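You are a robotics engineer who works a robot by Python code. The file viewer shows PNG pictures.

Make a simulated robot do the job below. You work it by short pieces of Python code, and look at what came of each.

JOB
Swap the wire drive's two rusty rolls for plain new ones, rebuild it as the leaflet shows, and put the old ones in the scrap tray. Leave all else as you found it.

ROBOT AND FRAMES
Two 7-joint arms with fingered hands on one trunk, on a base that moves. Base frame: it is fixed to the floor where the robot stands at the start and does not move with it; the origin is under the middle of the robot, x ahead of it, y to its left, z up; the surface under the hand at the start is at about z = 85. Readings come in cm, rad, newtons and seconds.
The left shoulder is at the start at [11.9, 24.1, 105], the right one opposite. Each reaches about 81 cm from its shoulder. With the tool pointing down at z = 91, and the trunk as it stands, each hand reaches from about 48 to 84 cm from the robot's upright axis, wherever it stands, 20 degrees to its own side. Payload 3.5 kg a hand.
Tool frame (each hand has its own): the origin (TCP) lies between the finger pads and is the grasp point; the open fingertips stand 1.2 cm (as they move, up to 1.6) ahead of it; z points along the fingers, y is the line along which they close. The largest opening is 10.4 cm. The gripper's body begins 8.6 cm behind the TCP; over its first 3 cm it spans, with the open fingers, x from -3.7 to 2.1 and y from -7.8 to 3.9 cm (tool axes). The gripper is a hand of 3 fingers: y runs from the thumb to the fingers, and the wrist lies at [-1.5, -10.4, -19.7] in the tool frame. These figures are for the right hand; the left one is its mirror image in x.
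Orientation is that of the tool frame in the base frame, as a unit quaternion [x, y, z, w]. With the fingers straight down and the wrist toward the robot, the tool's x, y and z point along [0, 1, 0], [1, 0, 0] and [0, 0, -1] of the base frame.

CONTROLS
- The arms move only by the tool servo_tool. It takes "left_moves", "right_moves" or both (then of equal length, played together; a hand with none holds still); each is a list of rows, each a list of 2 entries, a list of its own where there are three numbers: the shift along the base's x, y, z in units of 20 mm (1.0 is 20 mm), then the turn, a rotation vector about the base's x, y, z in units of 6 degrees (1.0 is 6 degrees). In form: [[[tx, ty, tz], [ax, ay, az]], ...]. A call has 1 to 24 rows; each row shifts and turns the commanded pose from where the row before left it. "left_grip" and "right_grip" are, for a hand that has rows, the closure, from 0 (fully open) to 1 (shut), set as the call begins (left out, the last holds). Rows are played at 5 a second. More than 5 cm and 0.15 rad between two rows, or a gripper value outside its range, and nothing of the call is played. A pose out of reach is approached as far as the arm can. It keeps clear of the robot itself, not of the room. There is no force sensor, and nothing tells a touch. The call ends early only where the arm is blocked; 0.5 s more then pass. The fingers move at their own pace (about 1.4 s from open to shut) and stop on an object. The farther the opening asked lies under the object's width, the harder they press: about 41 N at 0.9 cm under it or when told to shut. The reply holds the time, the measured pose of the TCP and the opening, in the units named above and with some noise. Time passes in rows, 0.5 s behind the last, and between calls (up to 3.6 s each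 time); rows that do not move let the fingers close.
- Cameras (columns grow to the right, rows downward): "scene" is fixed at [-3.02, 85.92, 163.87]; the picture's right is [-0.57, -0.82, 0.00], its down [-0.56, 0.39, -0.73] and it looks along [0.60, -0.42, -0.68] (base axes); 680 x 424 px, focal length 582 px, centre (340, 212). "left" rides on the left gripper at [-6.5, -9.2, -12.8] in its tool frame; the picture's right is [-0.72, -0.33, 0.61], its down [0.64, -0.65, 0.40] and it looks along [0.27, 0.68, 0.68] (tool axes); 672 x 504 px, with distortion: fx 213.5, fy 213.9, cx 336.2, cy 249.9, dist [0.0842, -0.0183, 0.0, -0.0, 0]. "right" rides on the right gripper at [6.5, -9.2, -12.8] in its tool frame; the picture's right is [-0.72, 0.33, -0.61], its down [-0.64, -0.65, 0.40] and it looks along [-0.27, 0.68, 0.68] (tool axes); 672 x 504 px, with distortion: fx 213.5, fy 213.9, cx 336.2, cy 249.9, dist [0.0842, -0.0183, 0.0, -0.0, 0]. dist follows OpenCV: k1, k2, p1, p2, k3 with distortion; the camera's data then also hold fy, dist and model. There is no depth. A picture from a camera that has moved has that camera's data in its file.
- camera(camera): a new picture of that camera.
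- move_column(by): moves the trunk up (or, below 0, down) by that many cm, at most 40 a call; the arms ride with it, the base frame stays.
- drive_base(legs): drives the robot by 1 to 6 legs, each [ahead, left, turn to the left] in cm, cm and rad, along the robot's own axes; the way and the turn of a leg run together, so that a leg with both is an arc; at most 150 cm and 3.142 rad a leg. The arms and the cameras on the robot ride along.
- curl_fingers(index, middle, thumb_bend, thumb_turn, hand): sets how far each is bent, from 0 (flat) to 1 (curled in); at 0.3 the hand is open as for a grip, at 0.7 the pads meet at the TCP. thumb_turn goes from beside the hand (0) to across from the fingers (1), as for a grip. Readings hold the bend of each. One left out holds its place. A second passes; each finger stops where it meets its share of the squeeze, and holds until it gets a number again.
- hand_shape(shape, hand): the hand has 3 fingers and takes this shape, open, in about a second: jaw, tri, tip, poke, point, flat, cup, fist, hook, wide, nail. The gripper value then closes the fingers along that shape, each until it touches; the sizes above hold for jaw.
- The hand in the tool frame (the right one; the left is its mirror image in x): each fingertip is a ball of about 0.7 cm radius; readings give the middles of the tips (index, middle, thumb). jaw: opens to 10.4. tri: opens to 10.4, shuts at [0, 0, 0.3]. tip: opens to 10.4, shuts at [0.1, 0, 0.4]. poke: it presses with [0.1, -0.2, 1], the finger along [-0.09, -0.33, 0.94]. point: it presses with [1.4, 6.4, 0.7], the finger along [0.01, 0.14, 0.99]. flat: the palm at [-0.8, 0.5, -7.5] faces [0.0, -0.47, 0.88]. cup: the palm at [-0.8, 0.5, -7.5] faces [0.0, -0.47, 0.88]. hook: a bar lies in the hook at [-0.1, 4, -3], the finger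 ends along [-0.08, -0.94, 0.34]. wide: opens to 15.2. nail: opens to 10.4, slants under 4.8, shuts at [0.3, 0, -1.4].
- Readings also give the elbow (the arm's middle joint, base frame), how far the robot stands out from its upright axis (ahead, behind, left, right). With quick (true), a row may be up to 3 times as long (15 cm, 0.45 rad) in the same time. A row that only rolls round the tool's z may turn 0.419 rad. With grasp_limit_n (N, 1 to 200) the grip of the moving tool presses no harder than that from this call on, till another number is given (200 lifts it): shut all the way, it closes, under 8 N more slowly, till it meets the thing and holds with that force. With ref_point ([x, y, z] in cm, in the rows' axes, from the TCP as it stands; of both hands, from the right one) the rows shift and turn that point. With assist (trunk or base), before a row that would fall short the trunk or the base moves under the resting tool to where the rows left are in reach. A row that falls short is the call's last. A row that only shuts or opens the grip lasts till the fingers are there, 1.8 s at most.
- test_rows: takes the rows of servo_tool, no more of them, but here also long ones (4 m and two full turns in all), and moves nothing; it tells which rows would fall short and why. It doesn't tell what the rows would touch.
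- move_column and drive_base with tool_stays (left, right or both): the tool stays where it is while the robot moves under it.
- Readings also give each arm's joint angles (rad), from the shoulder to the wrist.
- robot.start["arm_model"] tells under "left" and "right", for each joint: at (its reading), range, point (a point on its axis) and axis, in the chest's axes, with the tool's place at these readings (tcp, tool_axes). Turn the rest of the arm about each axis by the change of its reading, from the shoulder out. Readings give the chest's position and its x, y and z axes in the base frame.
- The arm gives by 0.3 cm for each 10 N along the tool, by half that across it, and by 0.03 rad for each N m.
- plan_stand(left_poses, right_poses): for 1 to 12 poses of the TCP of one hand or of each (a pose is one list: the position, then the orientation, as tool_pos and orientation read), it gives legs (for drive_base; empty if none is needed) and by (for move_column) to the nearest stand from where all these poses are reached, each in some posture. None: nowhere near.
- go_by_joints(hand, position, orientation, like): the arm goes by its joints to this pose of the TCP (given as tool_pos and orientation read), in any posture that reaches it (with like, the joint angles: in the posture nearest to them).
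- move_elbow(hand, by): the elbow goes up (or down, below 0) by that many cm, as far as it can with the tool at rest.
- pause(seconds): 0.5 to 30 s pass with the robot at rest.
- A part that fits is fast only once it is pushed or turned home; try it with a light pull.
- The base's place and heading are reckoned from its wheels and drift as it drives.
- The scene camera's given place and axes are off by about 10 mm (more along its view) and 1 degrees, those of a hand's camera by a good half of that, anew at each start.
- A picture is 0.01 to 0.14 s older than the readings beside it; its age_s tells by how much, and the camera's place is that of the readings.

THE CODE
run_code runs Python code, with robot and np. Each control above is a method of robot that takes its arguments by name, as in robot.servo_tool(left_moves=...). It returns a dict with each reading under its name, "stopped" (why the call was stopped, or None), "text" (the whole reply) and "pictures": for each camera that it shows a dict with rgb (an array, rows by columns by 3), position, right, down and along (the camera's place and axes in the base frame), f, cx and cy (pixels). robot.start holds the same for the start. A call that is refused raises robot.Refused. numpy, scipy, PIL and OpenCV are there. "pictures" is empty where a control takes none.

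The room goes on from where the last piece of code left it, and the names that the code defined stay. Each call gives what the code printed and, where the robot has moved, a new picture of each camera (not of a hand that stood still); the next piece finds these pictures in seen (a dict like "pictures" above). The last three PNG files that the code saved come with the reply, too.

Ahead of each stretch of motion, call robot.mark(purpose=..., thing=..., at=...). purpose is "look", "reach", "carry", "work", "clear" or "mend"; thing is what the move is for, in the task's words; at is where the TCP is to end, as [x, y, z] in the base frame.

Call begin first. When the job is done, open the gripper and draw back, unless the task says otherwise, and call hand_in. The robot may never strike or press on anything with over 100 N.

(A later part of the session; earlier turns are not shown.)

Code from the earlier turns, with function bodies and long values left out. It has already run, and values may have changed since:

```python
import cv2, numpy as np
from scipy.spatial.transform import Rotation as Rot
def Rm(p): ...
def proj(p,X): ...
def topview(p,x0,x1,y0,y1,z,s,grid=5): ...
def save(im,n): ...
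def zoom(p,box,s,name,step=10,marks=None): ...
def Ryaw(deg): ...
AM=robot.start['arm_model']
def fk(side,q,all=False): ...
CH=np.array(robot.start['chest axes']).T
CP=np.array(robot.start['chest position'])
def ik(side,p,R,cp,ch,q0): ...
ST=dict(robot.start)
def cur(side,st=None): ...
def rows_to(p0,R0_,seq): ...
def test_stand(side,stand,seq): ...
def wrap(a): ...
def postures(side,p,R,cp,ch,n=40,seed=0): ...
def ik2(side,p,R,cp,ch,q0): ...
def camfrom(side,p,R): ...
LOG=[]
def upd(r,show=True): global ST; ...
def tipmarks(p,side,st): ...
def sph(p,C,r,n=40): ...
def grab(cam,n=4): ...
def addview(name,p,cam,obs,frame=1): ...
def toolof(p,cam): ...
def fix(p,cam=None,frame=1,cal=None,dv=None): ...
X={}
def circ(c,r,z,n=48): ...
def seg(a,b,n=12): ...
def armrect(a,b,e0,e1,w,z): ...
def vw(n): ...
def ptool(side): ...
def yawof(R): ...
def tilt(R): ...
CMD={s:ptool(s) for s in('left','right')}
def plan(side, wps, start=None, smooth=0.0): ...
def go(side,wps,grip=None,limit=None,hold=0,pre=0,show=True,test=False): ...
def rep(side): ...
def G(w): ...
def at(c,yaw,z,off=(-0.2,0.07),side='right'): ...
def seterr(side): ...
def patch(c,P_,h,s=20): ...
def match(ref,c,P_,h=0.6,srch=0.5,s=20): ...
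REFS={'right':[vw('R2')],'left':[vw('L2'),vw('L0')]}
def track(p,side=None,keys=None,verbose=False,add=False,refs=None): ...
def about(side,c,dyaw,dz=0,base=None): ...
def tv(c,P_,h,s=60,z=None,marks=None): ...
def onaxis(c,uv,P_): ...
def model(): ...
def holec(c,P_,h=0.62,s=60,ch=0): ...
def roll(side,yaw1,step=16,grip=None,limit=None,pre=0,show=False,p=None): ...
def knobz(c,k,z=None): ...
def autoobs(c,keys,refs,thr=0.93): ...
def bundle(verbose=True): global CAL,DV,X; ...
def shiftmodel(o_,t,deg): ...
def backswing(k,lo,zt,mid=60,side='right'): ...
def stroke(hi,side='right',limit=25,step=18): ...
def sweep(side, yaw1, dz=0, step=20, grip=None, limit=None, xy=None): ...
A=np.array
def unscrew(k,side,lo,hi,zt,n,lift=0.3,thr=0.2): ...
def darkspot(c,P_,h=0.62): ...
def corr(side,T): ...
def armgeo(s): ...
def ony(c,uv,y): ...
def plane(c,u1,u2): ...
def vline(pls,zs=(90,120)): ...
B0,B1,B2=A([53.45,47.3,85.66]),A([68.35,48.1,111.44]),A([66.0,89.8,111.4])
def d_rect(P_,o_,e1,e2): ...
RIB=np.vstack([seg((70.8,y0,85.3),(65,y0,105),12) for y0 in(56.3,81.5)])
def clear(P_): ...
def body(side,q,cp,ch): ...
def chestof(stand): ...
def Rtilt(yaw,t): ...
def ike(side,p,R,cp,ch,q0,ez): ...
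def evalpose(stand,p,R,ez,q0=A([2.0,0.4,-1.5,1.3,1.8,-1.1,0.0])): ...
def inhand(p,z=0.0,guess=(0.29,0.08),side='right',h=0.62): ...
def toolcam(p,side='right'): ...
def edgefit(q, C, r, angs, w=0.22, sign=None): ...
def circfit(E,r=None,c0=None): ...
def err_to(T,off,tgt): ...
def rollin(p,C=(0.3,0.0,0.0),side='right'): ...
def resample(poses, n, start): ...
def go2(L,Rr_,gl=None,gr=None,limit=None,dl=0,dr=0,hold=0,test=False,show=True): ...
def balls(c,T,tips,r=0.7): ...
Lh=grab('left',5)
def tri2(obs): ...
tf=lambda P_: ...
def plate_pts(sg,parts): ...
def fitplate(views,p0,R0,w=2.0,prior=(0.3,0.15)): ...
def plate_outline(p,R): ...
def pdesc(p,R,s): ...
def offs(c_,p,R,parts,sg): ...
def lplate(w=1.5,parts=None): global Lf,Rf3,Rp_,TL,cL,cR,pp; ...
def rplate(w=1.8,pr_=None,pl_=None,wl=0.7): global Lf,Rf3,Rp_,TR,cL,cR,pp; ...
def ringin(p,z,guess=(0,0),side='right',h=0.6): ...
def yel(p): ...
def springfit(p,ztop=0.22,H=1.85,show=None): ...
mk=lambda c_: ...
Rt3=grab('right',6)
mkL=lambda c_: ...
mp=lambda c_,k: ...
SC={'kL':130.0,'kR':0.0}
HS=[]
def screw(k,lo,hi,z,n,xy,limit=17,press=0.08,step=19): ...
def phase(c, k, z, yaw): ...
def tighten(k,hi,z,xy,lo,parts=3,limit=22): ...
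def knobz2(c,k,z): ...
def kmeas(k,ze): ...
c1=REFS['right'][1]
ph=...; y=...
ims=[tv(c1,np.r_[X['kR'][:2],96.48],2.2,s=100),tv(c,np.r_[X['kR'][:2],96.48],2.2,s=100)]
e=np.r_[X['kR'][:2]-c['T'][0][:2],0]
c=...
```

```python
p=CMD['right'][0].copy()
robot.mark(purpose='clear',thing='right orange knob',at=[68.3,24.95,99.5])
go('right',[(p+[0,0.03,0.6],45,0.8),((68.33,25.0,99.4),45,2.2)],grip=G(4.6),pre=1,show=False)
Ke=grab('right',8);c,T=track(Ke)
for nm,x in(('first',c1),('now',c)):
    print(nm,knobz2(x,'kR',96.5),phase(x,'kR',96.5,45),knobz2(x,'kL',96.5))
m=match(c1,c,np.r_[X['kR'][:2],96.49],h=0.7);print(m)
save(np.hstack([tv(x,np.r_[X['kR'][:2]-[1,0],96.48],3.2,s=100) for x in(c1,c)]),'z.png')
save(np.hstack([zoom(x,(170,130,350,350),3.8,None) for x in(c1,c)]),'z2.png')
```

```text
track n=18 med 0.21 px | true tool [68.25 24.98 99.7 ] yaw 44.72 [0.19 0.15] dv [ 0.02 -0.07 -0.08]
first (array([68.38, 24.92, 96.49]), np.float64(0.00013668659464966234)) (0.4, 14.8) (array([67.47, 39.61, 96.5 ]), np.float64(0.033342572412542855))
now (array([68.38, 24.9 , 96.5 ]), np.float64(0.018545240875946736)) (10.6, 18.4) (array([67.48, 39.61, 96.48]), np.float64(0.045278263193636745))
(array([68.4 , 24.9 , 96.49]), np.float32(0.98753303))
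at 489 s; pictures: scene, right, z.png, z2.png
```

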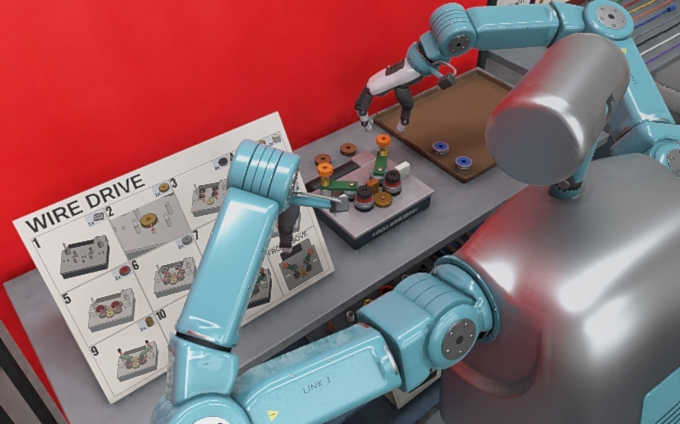

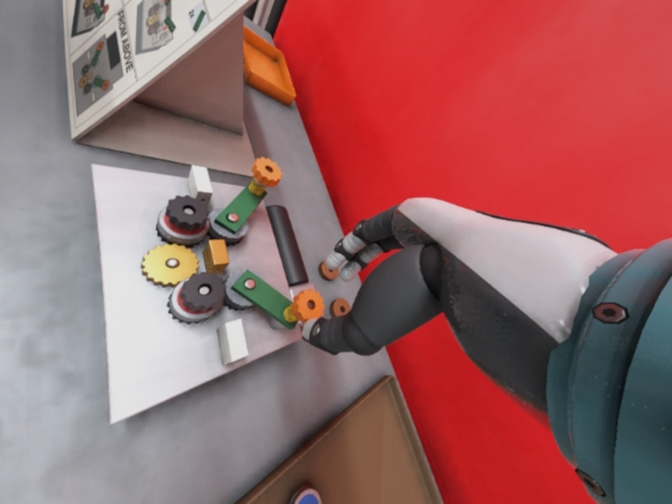

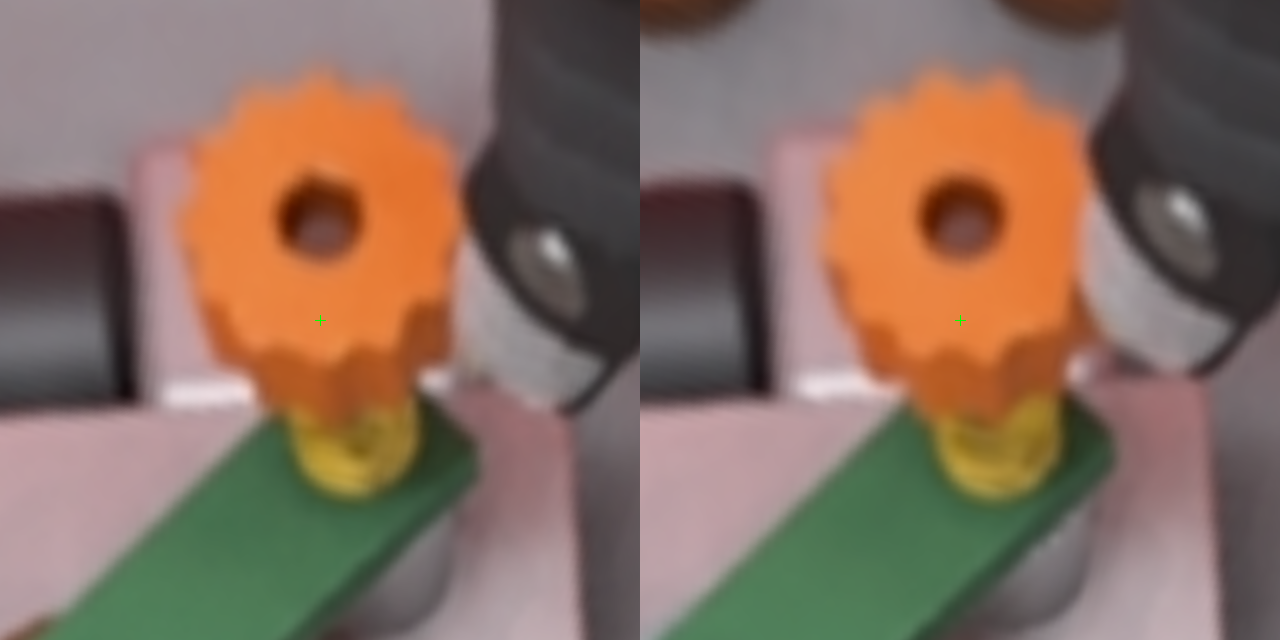

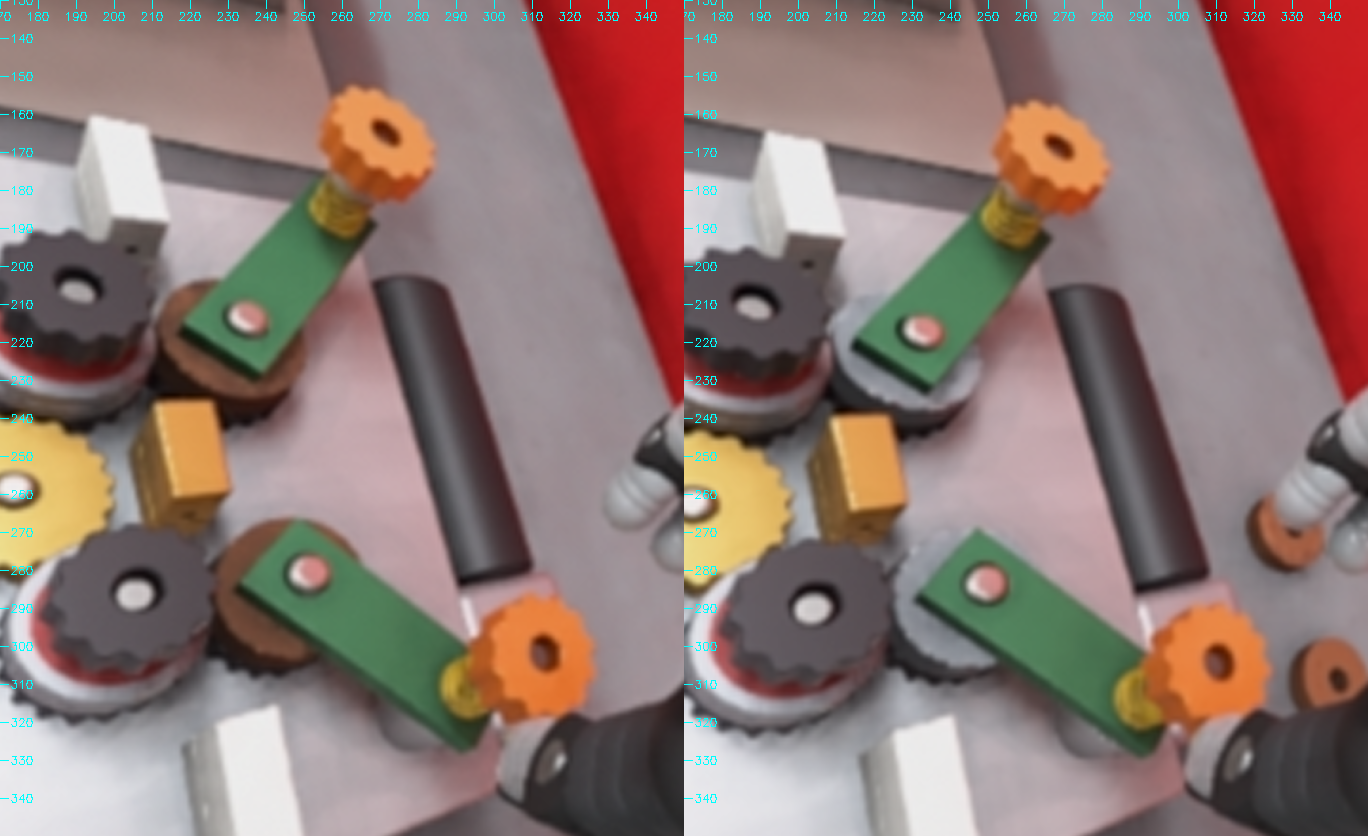

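```python
Lz=grab('left',8);cLz=fix(Lz);S=grab('scene',8);cS=fix(S)
print(B0,B1,B2)
def board(c_,s=26,u0=0,u1=1,v0=0,v1=1):
    U=B2-B1;V=B0-B1;W_,H_=int(np.linalg.norm(U)*s*(u1-u0)),int(np.linalg.norm(V)*s*(v1-v0))
    a,b=np.meshgrid(np.linspace(1-u0,1-u1,W_),np.linspace(v0,v1,H_));P3=B1+a[...,None]*U+b[...,None]*V
    uv=proj(c_,P3.reshape(-1,3)).reshape(H_,W_,2).astype(np.float32);return cv2.remap(c_['rgb'],uv[...,0],uv[...,1],cv2.INTER_CUBIC)
save(board(cLz,30),'z.png');save(board(fix(Lh),30),'z2.png');save(board(fix(Rt3),40,0.45,1,0,1),'z3.png')
```

```text
[53.45 47.3  85.66] [ 68.35  48.1  111.44] [ 66.   89.8 111.4]
at 489 s; pictures: z.png, z2.png, z3.png
```

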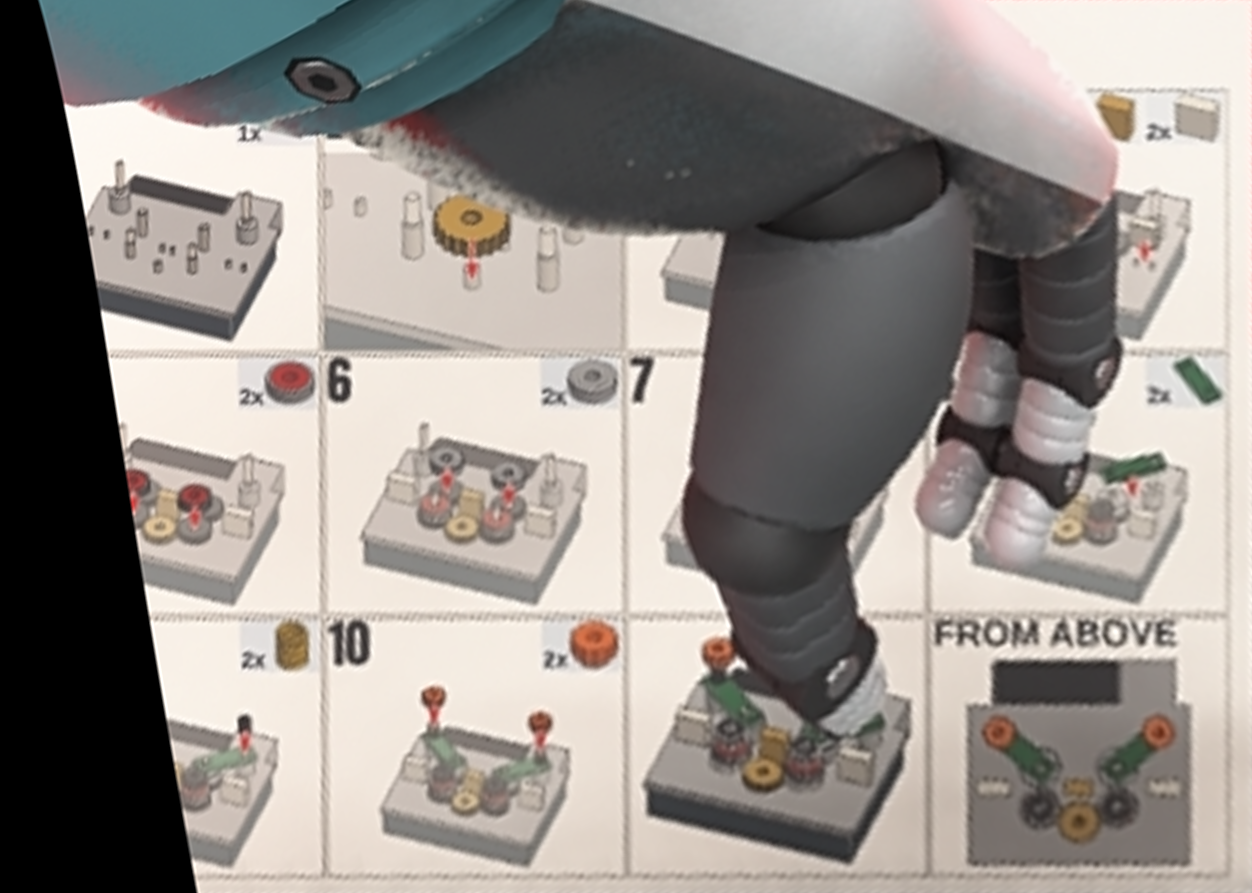

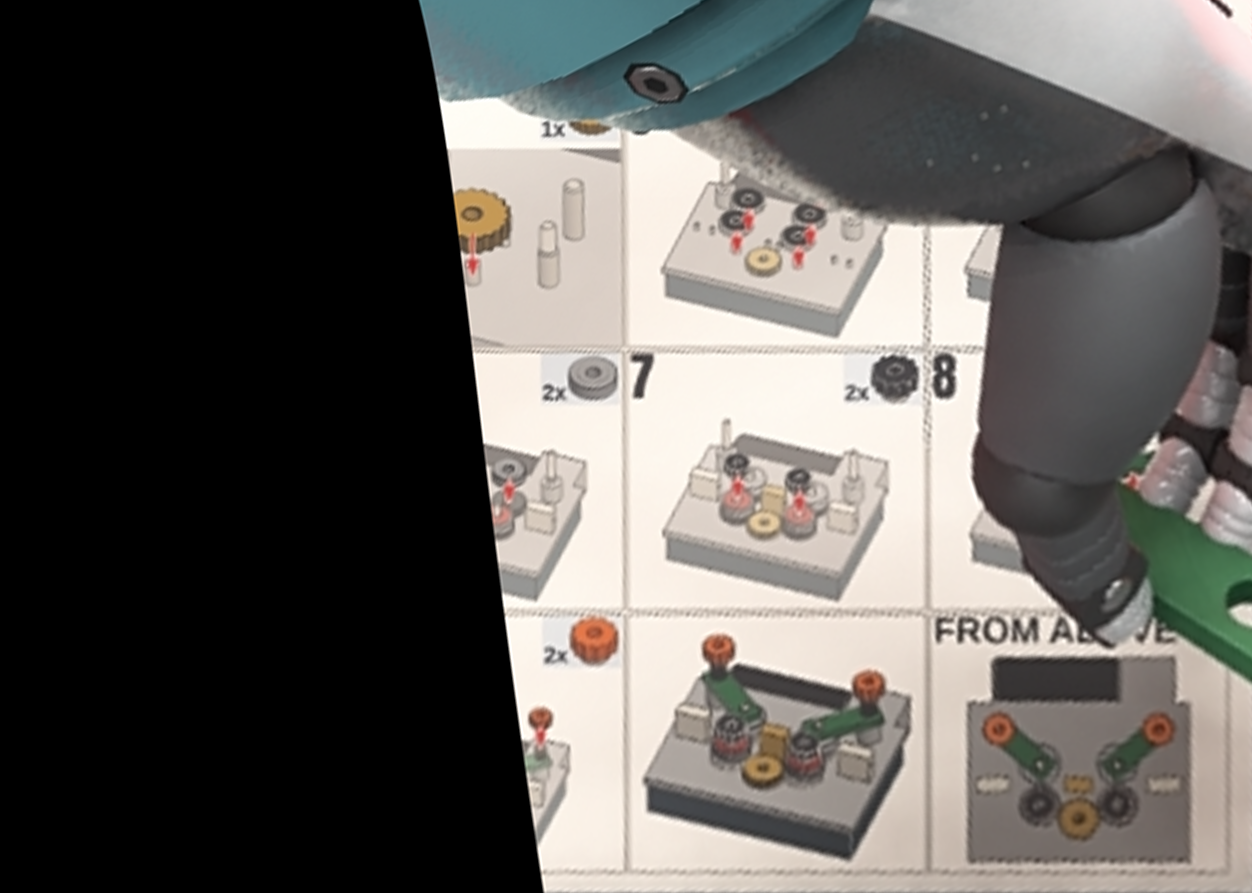

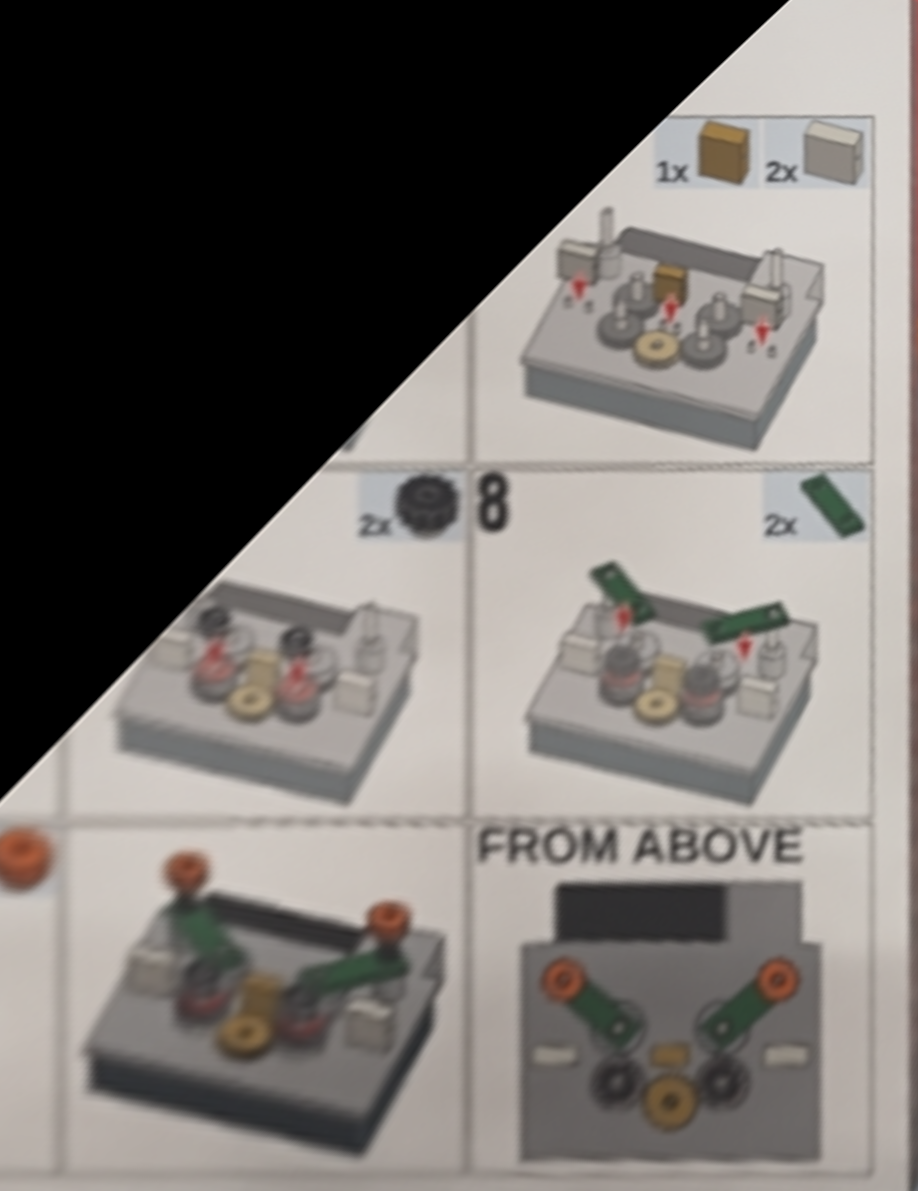

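```python
print(ST['right_elbow'],ST['left_elbow'],[ (k,ST[k]) for k in ST if 'out' in k or 'base' in k or 'column' in k])
print(CP,CH,RIB[[0,-1]])
c=track(Ke)[0]
im1=topview(c,60,95,15,100,85.08,13,5);save(im1,'z.png')
zoom(Ke,(200,0,340,140),7,'z2.png');
print([np.round(p_,1) for p_ in fk('right',A(ST['right_joint angles']),1)[2]],AM['right']['range'])
```

```text
[50.04, -8.02, 116.4] [27.1, 82.27, 107.05] [('stands out', [60.9, 24.0, 60.8, 42.4]), ("right joints allow a turn about the tool's z of", [2.618, -1.745]), ("left joints allow a turn about the tool's z of", [3.316, -2.618])]
[  9.94  -0.   105.54] [[ 0.96  0.    0.28]
 [ 0.    1.    0.  ]
 [-0.28  0.    0.96]] [[ 70.8  56.3  85.3]
 [ 65.   81.5 105. ]]
  track n=18 med 0.21 px | true tool [68.25 24.98 99.7 ] yaw 44.72 [0.19 0.15] dv [ 0.02 -0.07 -0.08]
[array([  2. , -17.4,   0. ]), array([  2., -24.,   0.]), array([  8. , -28.5,   5.1]), array([ 23.3, -36.3,  17.7]), array([ 28. , -28.9,  20.8]), array([ 33.6, -11. ,  23.8]), array([37.1, -8.7, 20.3])] [[-1.15192, 2.96706], [-0.40143, 2.56563], [-2.56563, 2.56563], [0.03491, 2.51327], [-2.86234, 2.86234], [-2.00713, 2.00713], [-3.00197, 3.00197]]
at 489 s; pictures: z.png, z2.png
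```

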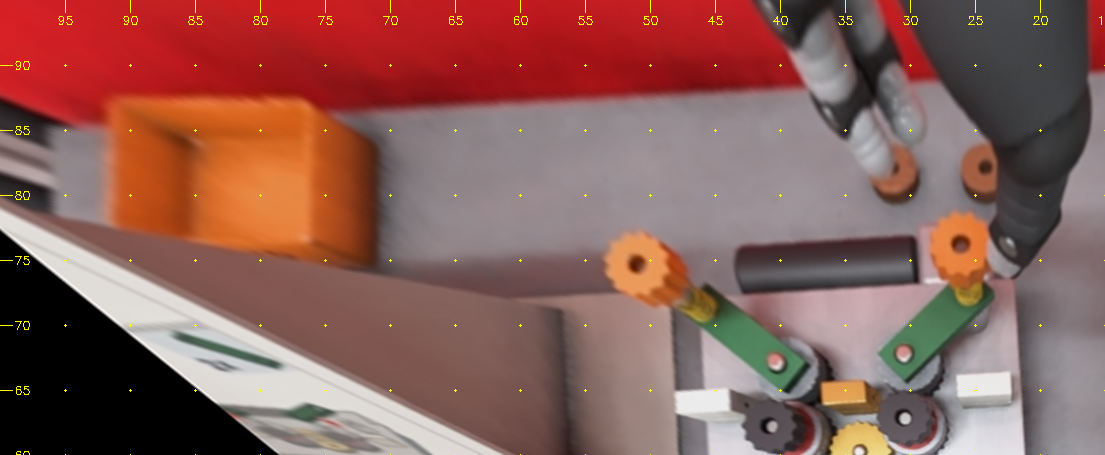

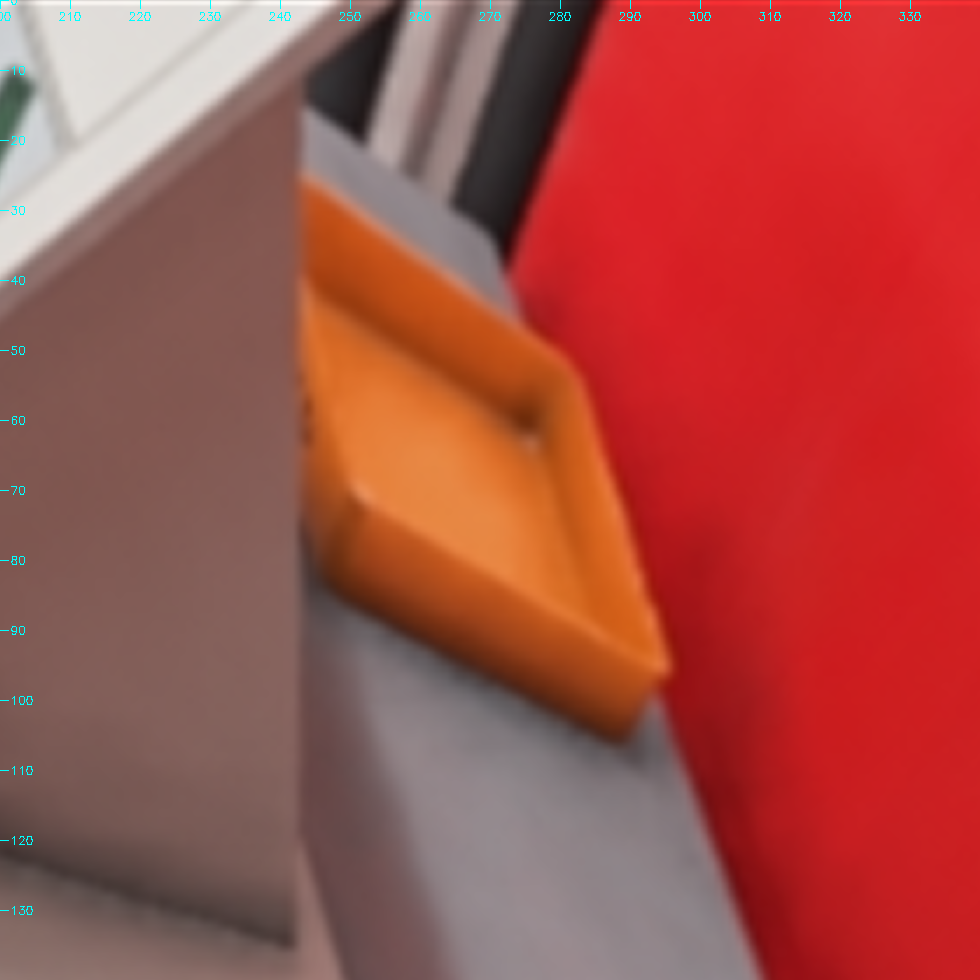

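```python
import itertools,time
T_,A_,pts=fk('right',A(ST['right_joint angles']),1);print('joint 6, 7 in tool',A_.T@(pts[5]-T_),A_.T@(pts[6]-T_), 'axis7',A_.T@(pts[6]-pts[5])/np.linalg.norm(pts[6]-pts[5]))
res=[];t0=time.time()
for stand in[(17,30,50),(17,35,45),(17,35,55),(17,35,65),(17,40,50),(17,40,60),(17,45,50)]:
  for yaw,tl in[(80,0),(88,0),(80,10),(88,10),(85,20)]:
    out=[]
    for ez in(104,110,115):
        q,e,el,m,k=evalpose(stand,(79,77.5,87.2),Rtilt(yaw,tl),ez);out.append((round(e,1),el.round(0).tolist(),m[:2].round(1).tolist(),k))
    print(stand,yaw,tl,out)
print(time.time()-t0)
```

```text
joint 6, 7 in tool [ -1.51 -10.45 -19.72] [ -1.51  -7.14 -15.33] axis7 [-0.   0.6  0.8]
(17, 30, 50) 80 0 [(np.float64(0.0), [68.0, 41.0, 104.0], [-0.5, 2.2], 'elbow'), (np.float64(0.0), [67.0, 42.0, 110.0], [-3.3, 2.2], 'fore'), (np.float64(0.0), [65.0, 43.0, 112.0], [-4.7, 2.2], 'fore')]
(17, 30, 50) 88 0 [(np.float64(0.0), [67.0, 43.0, 104.0], [-2.0, 0.7], 'elbow'), (np.float64(0.0), [66.0, 43.0, 110.0], [-3.8, 0.8], 'fore'), (np.float64(0.0), [65.0, 44.0, 111.0], [-4.4, 0.8], 'fore')]
(17, 30, 50) 80 10 [(np.float64(0.0), [70.0, 37.0, 104.0], [2.5, 3.0], 'elbow'), (np.float64(0.0), [69.0, 38.0, 110.0], [-0.0, 3.0], 'fore'), (np.float64(0.0), [67.0, 40.0, 114.0], [-2.8, 3.0], 'fore')]
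(17, 30, 50) 88 10 [(np.float64(0.0), [70.0, 38.0, 104.0], [2.7, 1.0], 'elbow'), (np.float64(0.0), [69.0, 39.0, 110.0], [0.0, 1.0], 'fore'), (np.float64(0.0), [68.0, 40.0, 112.0], [-1.4, 1.0], 'fore')]
(17, 30, 50) 85 20 [(np.float64(0.0), [72.0, 34.0, 104.0], [4.6, 2.2], 'elbow'), (np.float64(0.0), [71.0, 35.0, 110.0], [2.3, 2.2], 'wrist'), (np.float64(0.0), [70.0, 36.0, 112.0], [1.2, 2.2], 'fore')]
(17, 35, 45) 80 0 [(np.float64(0.0), [69.0, 41.0, 104.0], [0.6, 2.2], 'elbow'), (np.float64(0.0), [68.0, 41.0, 110.0], [-2.0, 2.2], 'fore'), (np.float64(0.0), [66.0, 43.0, 114.0], [-3.6, 2.2], 'fore')]
(17, 35, 45) 88 0 [(np.float64(0.0), [68.0, 42.0, 104.0], [-0.4, 0.7], 'elbow'), (np.float64(0.0), [68.0, 42.0, 110.0], [-2.3, 0.7], 'fore'), (np.float64(0.0), [66.0, 44.0, 113.0], [-4.3, 0.8], 'fore')]
(17, 35, 45) 80 10 [(np.float64(0.0), [71.0, 37.0, 104.0], [2.8, 3.0], 'elbow'), (np.float64(0.0), [70.0, 37.0, 110.0], [0.4, 3.0], 'fore'), (np.float64(0.0), [68.0, 40.0, 115.0], [-2.5, 3.0], 'fore')]
(17, 35, 45) 88 10 [(np.float64(0.0), [71.0, 37.0, 104.0], [3.1, 1.0], 'elbow'), (np.float64(0.0), [70.0, 38.0, 110.0], [0.6, 1.0], 'fore'), (np.float64(0.0), [68.0, 40.0, 113.0], [-1.3, 1.0], 'fore')]
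(17, 35, 45) 85 20 [(np.float64(0.0), [72.0, 34.0, 104.0], [4.7, 2.2], 'elbow'), (np.float64(0.0), [71.0, 35.0, 110.0], [2.6, 2.2], 'wrist'), (np.float64(0.0), [70.0, 36.0, 112.0], [1.1, 2.2], 'fore')]
(17, 35, 55) 80 0 [(np.float64(0.0), [72.0, 40.0, 104.0], [3.1, 2.2], 'elbow'), (np.float64(0.0), [72.0, 40.0, 110.0], [0.6, 2.2], 'fore'), (np.float64(0.0), [70.0, 42.0, 115.0], [-1.1, 2.2], 'fore')]
(17, 35, 55) 88 0 [(np.float64(0.0), [72.0, 40.0, 104.0], [2.7, 0.7], 'wrist'), (np.float64(0.0), [72.0, 40.0, 110.0], [0.6, 0.7], 'fore'), (np.float64(0.0), [70.0, 42.0, 115.0], [-1.1, 0.7], 'fore')]
(17, 35, 55) 80 10 [(np.float64(0.0), [73.0, 36.0, 104.0], [4.3, 3.0], 'elbow'), (np.float64(0.0), [73.0, 37.0, 110.0], [2.0, 3.0], 'fore'), (np.float64(0.0), [71.0, 39.0, 115.0], [-0.1, 3.0], 'fore')]
(17, 35, 55) 88 10 [(np.float64(0.0), [73.0, 37.0, 104.0], [4.7, 1.0], 'wrist'), (np.float64(0.0), [73.0, 37.0, 110.0], [2.4, 1.0], 'wrist'), (np.float64(0.0), [71.0, 39.0, 115.0], [0.4, 1.0], 'fore')]
(17, 35, 55) 85 20 [(np.float64(0.0), [74.0, 33.0, 104.0], [5.7, 2.2], 'wrist'), (np.float64(0.0), [73.0, 35.0, 110.0], [3.7, 2.2], 'wrist'), (np.float64(0.0), [72.0, 37.0, 114.0], [1.7, 2.2], 'fore')]
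(17, 35, 65) 80 0 [(np.float64(0.0), [74.0, 40.0, 104.0], [3.5, 2.2], 'upper'), (np.float64(0.0), [73.0, 40.0, 110.0], [1.7, 2.2], 'fore'), (np.float64(0.0), [72.0, 41.0, 115.0], [0.3, 2.2], 'fore')]
(17, 35, 65) 88 0 [(np.float64(0.0), [74.0, 40.0, 104.0], [3.2, 0.7], 'wrist'), (np.float64(0.0), [73.0, 40.0, 110.0], [1.8, 0.7], 'wrist'), (np.float64(0.0), [72.0, 41.0, 115.0], [0.5, 0.8], 'fore')]
(17, 35, 65) 80 10 [(np.float64(0.0), [74.0, 36.0, 104.0], [4.7, 3.0], 'upper'), (np.float64(0.0), [74.0, 37.0, 110.0], [2.6, 3.0], 'fore'), (np.float64(0.0), [73.0, 38.0, 113.0], [1.3, 3.0], 'fore')]
(17, 35, 65) 88 10 [(np.float64(0.0), [74.0, 36.0, 104.0], [5.2, 1.0], 'wrist'), (np.float64(0.0), [74.0, 37.0, 110.0], [3.0, 1.0], 'wrist'), (np.float64(0.0), [73.0, 38.0, 113.0], [1.9, 1.0], 'wrist')]
(17, 35, 65) 85 20 [(np.float64(0.0), [74.0, 33.0, 104.0], [5.7, 2.2], 'wrist'), (np.float64(0.0), [74.0, 35.0, 110.0], [4.0, 2.2], 'wrist'), (np.float64(0.0), [73.0, 35.0, 111.0], [3.6, 2.2], 'wrist')]
(17, 40, 50) 80 0 [(np.float64(0.0), [73.0, 40.0, 104.0], [3.3, 2.2], 'elbow'), (np.float64(0.0), [72.0, 40.0, 110.0], [0.8, 2.2], 'fore'), (np.float64(0.0), [71.0, 41.0, 115.0], [-0.7, 2.2], 'fore')]
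(17, 40, 50) 88 0 [(np.float64(0.0), [73.0, 40.0, 104.0], [3.0, 0.7], 'wrist'), (np.float64(0.0), [72.0, 40.0, 110.0], [0.9, 0.7], 'wrist'), (np.float64(0.0), [70.0, 42.0, 115.0], [-0.6, 0.7], 'fore')]
(17, 40, 50) 80 10 [(np.float64(0.0), [73.0, 36.0, 104.0], [4.2, 3.0], 'elbow'), (np.float64(0.0), [73.0, 37.0, 110.0], [2.0, 3.0], 'fore'), (np.float64(0.0), [71.0, 39.0, 115.0], [-0.0, 3.0], 'fore')]
(17, 40, 50) 88 10 [(np.float64(0.0), [73.0, 37.0, 104.0], [4.7, 1.0], 'wrist'), (np.float64(0.0), [73.0, 37.0, 110.0], [2.4, 1.0], 'wrist'), (np.float64(0.0), [71.0, 39.0, 115.0], [0.6, 1.0], 'fore')]
(17, 40, 50) 85 20 [(np.float64(0.0), [73.0, 34.0, 104.0], [5.5, 2.2], 'wrist'), (np.float64(0.0), [73.0, 35.0, 110.0], [3.6, 2.2], 'wrist'), (np.float64(0.0), [72.0, 37.0, 114.0], [1.5, 2.2], 'fore')]
(17, 40, 60) 80 0 [(np.float64(0.0), [74.0, 40.0, 104.0], [2.8, 2.2], 'upper'), (np.float64(0.0), [74.0, 40.0, 110.0], [1.8, 2.2], 'fore'), (np.float64(0.0), [72.0, 41.0, 115.0], [0.6, 2.2], 'fore')]
(17, 40, 60) 88 0 [(np.float64(0.0), [74.0, 40.0, 104.0], [2.5, 0.7], 'wrist'), (np.float64(0.0), [74.0, 40.0, 110.0], [2.0, 0.7], 'wrist'), (np.float64(0.0), [72.0, 41.0, 115.0], [0.7, 0.7], 'fore')]
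(17, 40, 60) 80 10 [(np.float64(0.0), [74.0, 36.0, 104.0], [4.6, 3.0], 'upper'), (np.float64(0.0), [74.0, 37.0, 110.0], [2.5, 3.0], 'fore'), (np.float64(0.0), [73.0, 38.0, 113.0], [1.2, 3.0], 'fore')]
(17, 40, 60) 88 10 [(np.float64(0.0), [74.0, 36.0, 104.0], [5.0, 1.0], 'wrist'), (np.float64(0.0), [74.0, 37.0, 110.0], [3.0, 1.0], 'wrist'), (np.float64(0.0), [73.0, 38.0, 113.0], [1.8, 1.0], 'wrist')]
(17, 40, 60) 85 20 [(np.float64(0.0), [74.0, 33.0, 104.0], [5.7, 2.2], 'wrist'), (np.float64(0.0), [73.0, 35.0, 110.0], [3.9, 2.2], 'wrist'), (np.float64(0.0), [73.0, 35.0, 111.0], [3.4, 2.2], 'wrist')]
(17, 45, 50) 80 0 [(np.float64(0.0), [73.0, 40.0, 104.0], [2.5, 2.2], 'upper'), (np.float64(0.0), [73.0, 40.0, 110.0], [1.3, 2.2], 'fore'), (np.float64(0.0), [72.0, 41.0, 115.0], [0.0, 2.2], 'fore')]
(17, 45, 50) 88 0 [(np.float64(0.0), [73.0, 40.0, 104.0], [2.3, 0.7], 'wrist'), (np.float64(0.0), [73.0, 40.0, 110.0], [1.5, 0.7], 'wrist'), (np.float64(0.0), [71.0, 42.0, 115.0], [0.2, 0.7], 'fore')]
(17, 45, 50) 80 10 [(np.float64(0.0), [73.0, 36.0, 104.0], [4.2, 3.0], 'upper'), (np.float64(0.0), [73.0, 37.0, 110.0], [2.1, 3.0], 'fore'), (np.float64(0.0), [72.0, 38.0, 115.0], [0.3, 3.0], 'fore')]
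(17, 45, 50) 88 10 [(np.float64(0.0), [73.0, 37.0, 104.0], [4.7, 1.0], 'wrist'), (np.float64(0.0), [73.0, 37.0, 110.0], [2.5, 1.0], 'wrist'), (np.float64(0.0), [72.0, 39.0, 115.0], [0.9, 1.0], 'fore')]
(17, 45, 50) 85 20 [(np.float64(0.0), [73.0, 34.0, 104.0], [5.3, 2.2], 'wrist'), (np.float64(0.0), [73.0, 35.0, 110.0], [3.5, 2.2], 'wrist'), (np.float64(0.0), [72.0, 36.0, 114.0], [1.9, 2.2], 'fore')]
14.135417699813843
at 489 s; pictures: none, as the robot has not moved
```

```python
lo_,hi_=np.array(AM['right']['range']).T
def ev(stand,p,R,ez,q0=A([2.4,0.6,-1.8,1.5,1.8,-1.0,0.0])):
    q,e,el,m,k=evalpose(stand,p,R,ez,np.clip(q0,lo_+.06,hi_-.06));return q,'e%.1f el%s cl%s %s q%s'%(e,el.round(0).tolist(),m.round(1).tolist(),k,q.round(2).tolist())
for stand in[(17,35,55),(17,35,60),(17,37,62),(17,35,65)]:
    print(stand)
    for nm,p,R in[('pick2 y45',(81.3,31,86.3),Ryaw(45)),('pick2 y65',(81.3,31,86.3),Ryaw(65)),('pick2 y82',(81.3,31,86.3),Ryaw(82)),('pick1 y50',(81.4,24,86.3),Ryaw(50)),('pick1 y82',(81.4,24,86.3),Ryaw(82)),('wait',(79,34,97),Rtilt(70,5)),('c1',(80,50,94),Rtilt(80,15)),('c2',(80,62,93),Rtilt(83,18)),('c3',(79.7,70,92),Rtilt(83,18)),('drop',(79,77.5,87.4),Rtilt(82,18))]:
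        print('  ',nm,ev(stand,p,R,106)[1])
```

```text
(17, 35, 55)
   pick2 y45 e0.0 el[55.0, 3.0, 106.0] cl[17.2, 3.3, 1.9] cam q[1.8, 2.24, -1.51, 2.16, 1.54, -0.93, 0.12]
   pick2 y65 e0.0 el[56.0, 3.0, 106.0] cl[19.0, 3.8, 1.0] cam q[1.8, 2.19, -1.51, 2.0, 1.87, -0.97, -0.44]
   pick2 y82 e0.0 el[58.0, 5.0, 106.0] cl[19.0, 2.0, 2.9] wrist q[1.79, 2.11, -1.51, 1.86, 2.07, -1.1, -0.84]
   pick1 y50 e0.0 el[51.0, 2.0, 106.0] cl[19.0, 3.7, 2.1] cam q[1.81, 2.37, -1.53, 2.01, 1.81, -0.95, -0.34]
   pick1 y82 e0.0 el[55.0, 3.0, 106.0] cl[19.0, 2.2, 7.6] wrist q[1.8, 2.22, -1.52, 1.74, 2.15, -1.21, -1.05]
   wait e0.0 el[57.0, 4.0, 106.0] cl[15.3, 6.3, 10.2] hand q[1.86, 2.15, -1.19, 2.03, 1.99, -1.22, -0.35]
   c1 e0.0 el[66.0, 10.0, 106.0] cl[8.3, 3.7, 5.7] wrist q[1.78, 1.8, -1.32, 2.01, 1.89, -0.84, -0.29]
   c2 e0.0 el[71.0, 19.0, 106.0] cl[3.8, 2.4, 3.3] wrist q[2.05, 1.45, -1.67, 1.87, 1.71, -0.7, -0.11]
   c3 e0.0 el[73.0, 27.0, 106.0] cl[2.4, 2.3, 2.8] wrist q[1.93, 1.2, -1.59, 1.7, 1.58, -0.66, 0.03]
   drop e0.0 el[74.0, 34.0, 106.0] cl[4.6, 2.9, 4.4] wrist q[1.93, 0.95, -1.75, 1.51, 1.49, -0.5, 0.16]
(17, 35, 60)
   pick2 y45 e0.0 el[54.0, 5.0, 106.0] cl[17.2, 3.3, 1.9] cam q[1.81, 2.39, -1.52, 2.14, 1.6, -0.92, 0.02]
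   pick2 y65 e0.0 el[55.0, 5.0, 106.0] cl[17.4, 3.8, 1.0] cam q[1.81, 2.33, -1.53, 1.98, 1.91, -0.99, -0.53]
   pick2 y82 e0.0 el[57.0, 6.0, 106.0] cl[17.4, 2.0, 2.9] wrist q[1.8, 2.25, -1.52, 1.84, 2.1, -1.13, -0.91]
   pick1 y50 e0.0 el[50.0, 4.0, 106.0] cl[17.4, 3.7, 2.1] cam q[1.81, 2.5, -1.54, 1.97, 1.86, -0.97, -0.43]
   pick1 y82 e0.0 el[55.0, 5.0, 106.0] cl[17.4, 2.2, 7.6] wrist q[1.8, 2.34, -1.53, 1.7, 2.18, -1.25, -1.12]
   wait e0.0 el[56.0, 6.0, 106.0] cl[15.3, 6.3, 10.2] hand q[1.85, 2.29, -1.2, 2.01, 2.04, -1.24, -0.43]
   c1 e0.0 el[64.0, 11.0, 106.0] cl[8.3, 3.7, 5.7] wrist q[1.81, 1.96, -1.36, 2.03, 1.95, -0.85, -0.36]
   c2 e0.0 el[71.0, 19.0, 106.0] cl[3.8, 2.4, 3.1] wrist q[1.35, 1.62, -0.97, 1.92, 1.75, -0.7, -0.15]
   c3 e0.0 el[73.0, 27.0, 106.0] cl[2.4, 2.3, 2.7] wrist q[1.99, 1.36, -1.65, 1.77, 1.6, -0.66, 0.02]
   drop e0.0 el[74.0, 34.0, 106.0] cl[4.8, 2.9, 4.5] wrist q[1.95, 1.12, -1.78, 1.6, 1.46, -0.5, 0.19]
(17, 37, 62)
   pick2 y45 e0.0 el[52.0, 7.0, 106.0] cl[15.6, 3.3, 1.9] cam q[1.81, 2.48, -1.53, 2.09, 1.68, -0.93, -0.12]
   pick2 y65 e0.0 el[54.0, 8.0, 106.0] cl[15.6, 3.8, 1.0] cam q[1.81, 2.42, -1.53, 1.93, 1.97, -1.02, -0.64]
   pick2 y82 e0.0 el[56.0, 8.0, 106.0] cl[15.6, 2.0, 2.9] wrist q[1.8, 2.33, -1.53, 1.79, 2.13, -1.18, -1.0]
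   pick1 y50 e0.4 el[52.0, 10.0, 93.0] cl[15.6, 3.4, 2.3] cam q[2.42, 2.52, -1.48, 1.88, 1.54, -1.55, -0.46]
   pick1 y82 e0.0 el[54.0, 8.0, 106.0] cl[15.6, 2.2, 7.6] wrist q[1.81, 2.4, -1.54, 1.63, 2.2, -1.3, -1.2]
   wait e0.0 el[54.0, 8.0, 106.0] cl[15.3, 6.3, 10.2] hand q[1.85, 2.39, -1.2, 1.97, 2.08, -1.27, -0.53]
   c1 e0.0 el[63.0, 12.0, 106.0] cl[8.3, 3.7, 5.7] wrist q[1.82, 2.08, -1.37, 2.03, 2.03, -0.87, -0.46]
   c2 e0.0 el[69.0, 20.0, 106.0] cl[3.8, 2.4, 2.7] wrist q[1.71, 1.74, -1.33, 1.96, 1.82, -0.71, -0.23]
   c3 e0.0 el[73.0, 27.0, 106.0] cl[2.4, 2.3, 2.5] wrist q[2.2, 1.49, -1.85, 1.84, 1.63, -0.66, -0.03]
   drop e0.0 el[74.0, 34.0, 106.0] cl[4.8, 2.9, 4.1] wrist q[1.99, 1.25, -1.81, 1.69, 1.45, -0.5, 0.18]
(17, 35, 65)
   pick2 y45 e0.1 el[52.0, 7.0, 105.0] cl[16.0, 3.2, 2.0] cam q[1.87, 2.52, -1.53, 2.1, 1.63, -0.98, -0.08]
   pick2 y65 e0.0 el[54.0, 7.0, 106.0] cl[16.0, 3.8, 1.0] cam q[1.81, 2.46, -1.53, 1.94, 1.96, -1.02, -0.62]
   pick2 y82 e0.0 el[56.0, 8.0, 106.0] cl[16.0, 2.0, 2.9] wrist q[1.81, 2.38, -1.53, 1.81, 2.13, -1.17, -0.98]
   pick1 y50 e0.2 el[56.0, 15.0, 86.0] cl[15.5, 3.5, 2.3] cam q[2.82, 2.52, -1.41, 1.91, 1.29, -1.9, -0.5]
   pick1 y82 e0.0 el[54.0, 7.0, 106.0] cl[16.0, 2.2, 7.6] wrist q[1.81, 2.45, -1.54, 1.65, 2.2, -1.29, -1.19]
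   wait e0.0 el[55.0, 7.0, 106.0] cl[15.3, 6.3, 10.2] hand q[1.85, 2.43, -1.2, 1.98, 2.08, -1.27, -0.51]
   c1 e0.0 el[63.0, 12.0, 106.0] cl[8.3, 3.7, 5.7] wrist q[1.82, 2.11, -1.37, 2.03, 2.01, -0.87, -0.44]
   c2 e0.0 el[70.0, 20.0, 106.0] cl[3.8, 2.4, 2.7] wrist q[1.74, 1.78, -1.36, 1.95, 1.8, -0.71, -0.21]
   c3 e0.0 el[73.0, 27.0, 106.0] cl[2.4, 2.3, 2.5] wrist q[2.41, 1.52, -2.07, 1.83, 1.63, -0.66, -0.01]
   drop e0.0 el[74.0, 34.0, 106.0] cl[4.8, 2.9, 4.2] wrist q[2.01, 1.28, -1.83, 1.68, 1.45, -0.5, 0.19]
at 489 s; pictures: none, as the robot has not moved
```

```python
for l in LOG[-130::4]:
    if 'right_elbow' in l: print(l['t'],l['right_tool_pos'],round(yawof(Rot.from_quat(l['right_orientation']).as_matrix())),l['right_elbow'],l['right_joint angles'][:3])
def test_stand2(side,stand,seq):
    # poses as the robot would see them from `stand`, expressed for its present place
    b0=A([13.4,28.1,0]);R0=Rot.from_euler('z',-0.008).as_matrix();Rz=Rot.from_euler('z',stand[2],degrees=True).as_matrix();M=R0@Rz.T
    s=[(b0+M@(A(p,float)-[stand[0],stand[1],0]),M@R) for p,R in seq]
    return robot.test_rows(**{side+'_moves':[[[float(a) for a in x] for x in row] for row in rows_to(*CMD[side],s)]})
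r=test_stand2('right',(17.3,38,52),[((80,25,96),Ryaw(75)),((81.4,24,86.3),Ryaw(75)),((80,40,95),Rtilt(80,10)),((80,62,93),Rtilt(83,18)),((79,77.5,87.4),Rtilt(82,18)),((80,62,93),Rtilt(83,18)),((80,40,95),Rtilt(80,10)),((81.3,31,86.3),Ryaw(80))])
print(r['text'][:600]);print([k for k in r]);print(r['text'][-900:])
```

```text
207.9 [63.93, 16.99, 90.94] 93 [48.43, -14.8, 108.59] [2.009, 0.757, -1.604]
213.7 [65.11, 28.52, 92.14] 86 [52.18, -6.9, 111.46] [2.089, 0.443, -1.674]
222.9 [72.21, 0.96, 89.51] 50 [41.54, -21.01, 108.93] [2.136, 1.047, -1.82]
231.0 [65.04, 28.39, 96.24] 86 [52.11, -6.39, 113.64] [2.176, 0.435, -1.653]
236.9 [65.25, 28.3, 94.7] 86 [51.94, -6.3, 112.95] [2.152, 0.438, -1.66]
244.4 [64.49, 16.06, 100.62] 86 [46.91, -14.9, 113.81] [2.224, 0.756, -1.583]
251.4 [64.48, 35.76, 93.53] 87 [53.78, -0.11, 113.32] [2.136, 0.222, -1.691]
259.1 [81.49, 31.1, 86.29] 47 [54.75, 3.43, 109.64] [2.039, 0.087, -1.92]
266.3 [67.76, -16.91, 86.61] 42 [33.32, -25.56, 106.87] [2.166, 1.375, -1.913]
275.2 [64.56, 35.77, 93.49] 87 [53.14, 0.34, 114.93] [2.203, 0.213, -1.777]
283.1 [64.09, 17.32, 96.06] 92 [48.0, -14.01, 113.16] [2.213, 0.728, -1.705]
287.6 [64.09, 17.31, 96.06] 92 [48.0, -14.01, 113.16] [2.213, 0.728, -1.705]
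294.5 [64.1, 16.99, 87.81] 95 [48.39, -14.62, 108.98] [2.051, 0.749, -1.756]
300.6 [66.45, 26.81, 96.1] 45 [47.77, -5.82, 122.07] [2.545, 0.414, -2.047]
305.0 [66.71, 26.73, 92.78] 47 [49.08, -5.76, 120.59] [2.477, 0.408, -2.086]
312.8 [72.62, 16.64, 86.69] 45 [48.73, -12.08, 115.03] [2.295, 0.627, -2.142]
319.6 [68.41, 24.75, 94.27] 45 [48.12, -6.88, 120.62] [2.494, 0.449, -2.082]
326.9 [77.91, 16.76, 86.82] 45 [50.95, -9.92, 112.65] [2.197, 0.538, -2.061]
334.4 [67.36, 39.36, 94.46] 45 [50.01, 6.25, 121.68] [2.482, 0.0, -2.033]
342.2 [67.14, 17.12, 86.86] 45 [46.8, -14.0, 116.3] [2.398, 0.689, -2.192]
349.6 [67.48, 39.65, 96.55] 113 [53.8, 10.63, 111.7] [2.11, -0.136, -1.613]
363.9 [67.3, 39.57, 96.6] 115 [53.81, 11.31, 110.33] [2.025, -0.164, -1.41]
377.2 [67.47, 39.54, 96.58] 115 [53.91, 11.19, 110.1] [2.019, -0.162, -1.403]
390.4 [67.21, 39.64, 96.37] 115 [53.85, 11.35, 109.91] [1.998, -0.161, -1.388]
403.7 [67.35, 39.5, 96.35] 115 [54.19, 11.11, 110.28] [2.018, -0.155, -1.414]
411.7 [67.35, 39.65, 96.51] 28 [53.53, 6.08, 114.68] [2.176, 0.017, -1.574]
420.1 [61.29, 16.88, 89.42] 45 [45.74, -18.14, 107.57] [1.967, 0.894, -1.555]
427.0 [68.21, 24.81, 98.25] 122 [54.85, -0.52, 109.4] [1.967, 0.23, -1.29]
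438.8 [68.29, 24.88, 96.75] 123 [54.51, -0.56, 109.07] [1.965, 0.23, -1.346]
453.7 [68.3, 24.75, 96.43] 123 [54.09, -0.55, 108.96] [1.967, 0.234, -1.372]
468.8 [68.23, 24.72, 96.46] 123 [54.84, -0.89, 109.45] [1.965, 0.237, -1.367]
480.0 [68.14, 25.13, 96.23] 34 [50.54, -8.06, 116.01] [2.286, 0.503, -1.724]
486.1 [68.35, 24.82, 96.5] 45 [50.31, -9.3, 115.16] [2.234, 0.529, -1.689]
every row is in reach
right fingertips at the last pose, as now bent (base frame): [[49.1, -24.8, 86.1], [49.9, -26.4, 86.1], [44.1, -28.4, 86.2]]
['stopped', 'text', 'every row is in reach', 'right fingertips at the last pose, as now bent (base frame)', 'pictures']
every row is in reach
right fingertips at the last pose, as now bent (base frame): [[49.1, -24.8, 86.1], [49.9, -26.4, 86.1], [44.1, -28.4, 86.2]]
at 489 s; pictures: scene
```

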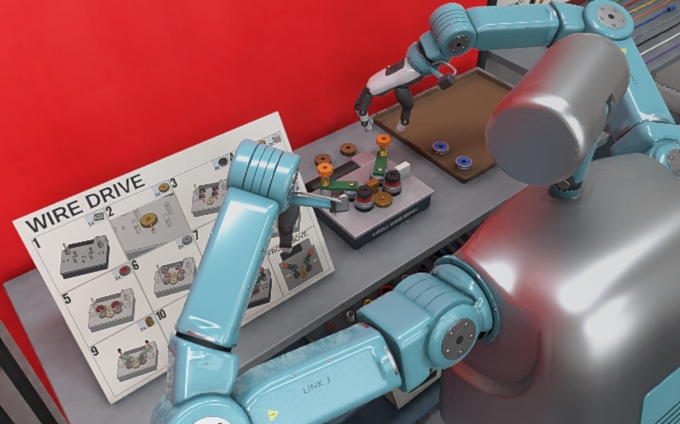

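```python
oR=A([81.14,24.28,86.33]);YO=62.0
pg=at(oR,YO,86.25,off=(0.1,0.05))
robot.mark(purpose='reach',thing='first rusty roll',at=pg.tolist())
W=[((72,24.5,99.6),50,2.5),((79,24.2,96),58,3),(pg+[0,0,5],YO,2.8),(pg+[0,0,2.6],YO,1.8)]
go('right',W+[(pg,YO,1)],test=True)
go('right',W,hold=1);print(ST['right_elbow'])
Rr=grab('right',5);c=fix(Rr);T=toolof(Rr,'right');Q=darkspot(c,oR,0.62);print(Q,T[1].T@(Q-T[0]))
zoom(Rr,(275,245,365,335),8,'z.png',marks=np.vstack([proj(c,circ(Q,1.8,86.33,24)),proj(c,circ(Q,0.5,86.33,12))]));
```

```text
every row is in reach
right t 490.9 cmd [81.2  24.19 88.85] 62.0 | pic [81.31 23.89 88.87] 61.46 [ 0.12 -0.16] | read [81.38 24.03 88.82] 61.65 [ 0.11 -0.03] w 4.52
   tips [[0.89, 3.02, 0.36], [-0.99, 2.99, 0.37], [0.0, -3.14, 0.33]] q [1.909, 0.272, -1.553, 0.984, 1.854, -1.03, -0.433] chest [23.19, 27.86, 105.77]
[54.5, -1.59, 106.98]
[81.22 24.19 86.33] [0.23 0.23 2.54]
at 491 s; pictures: scene, right, z.png
```

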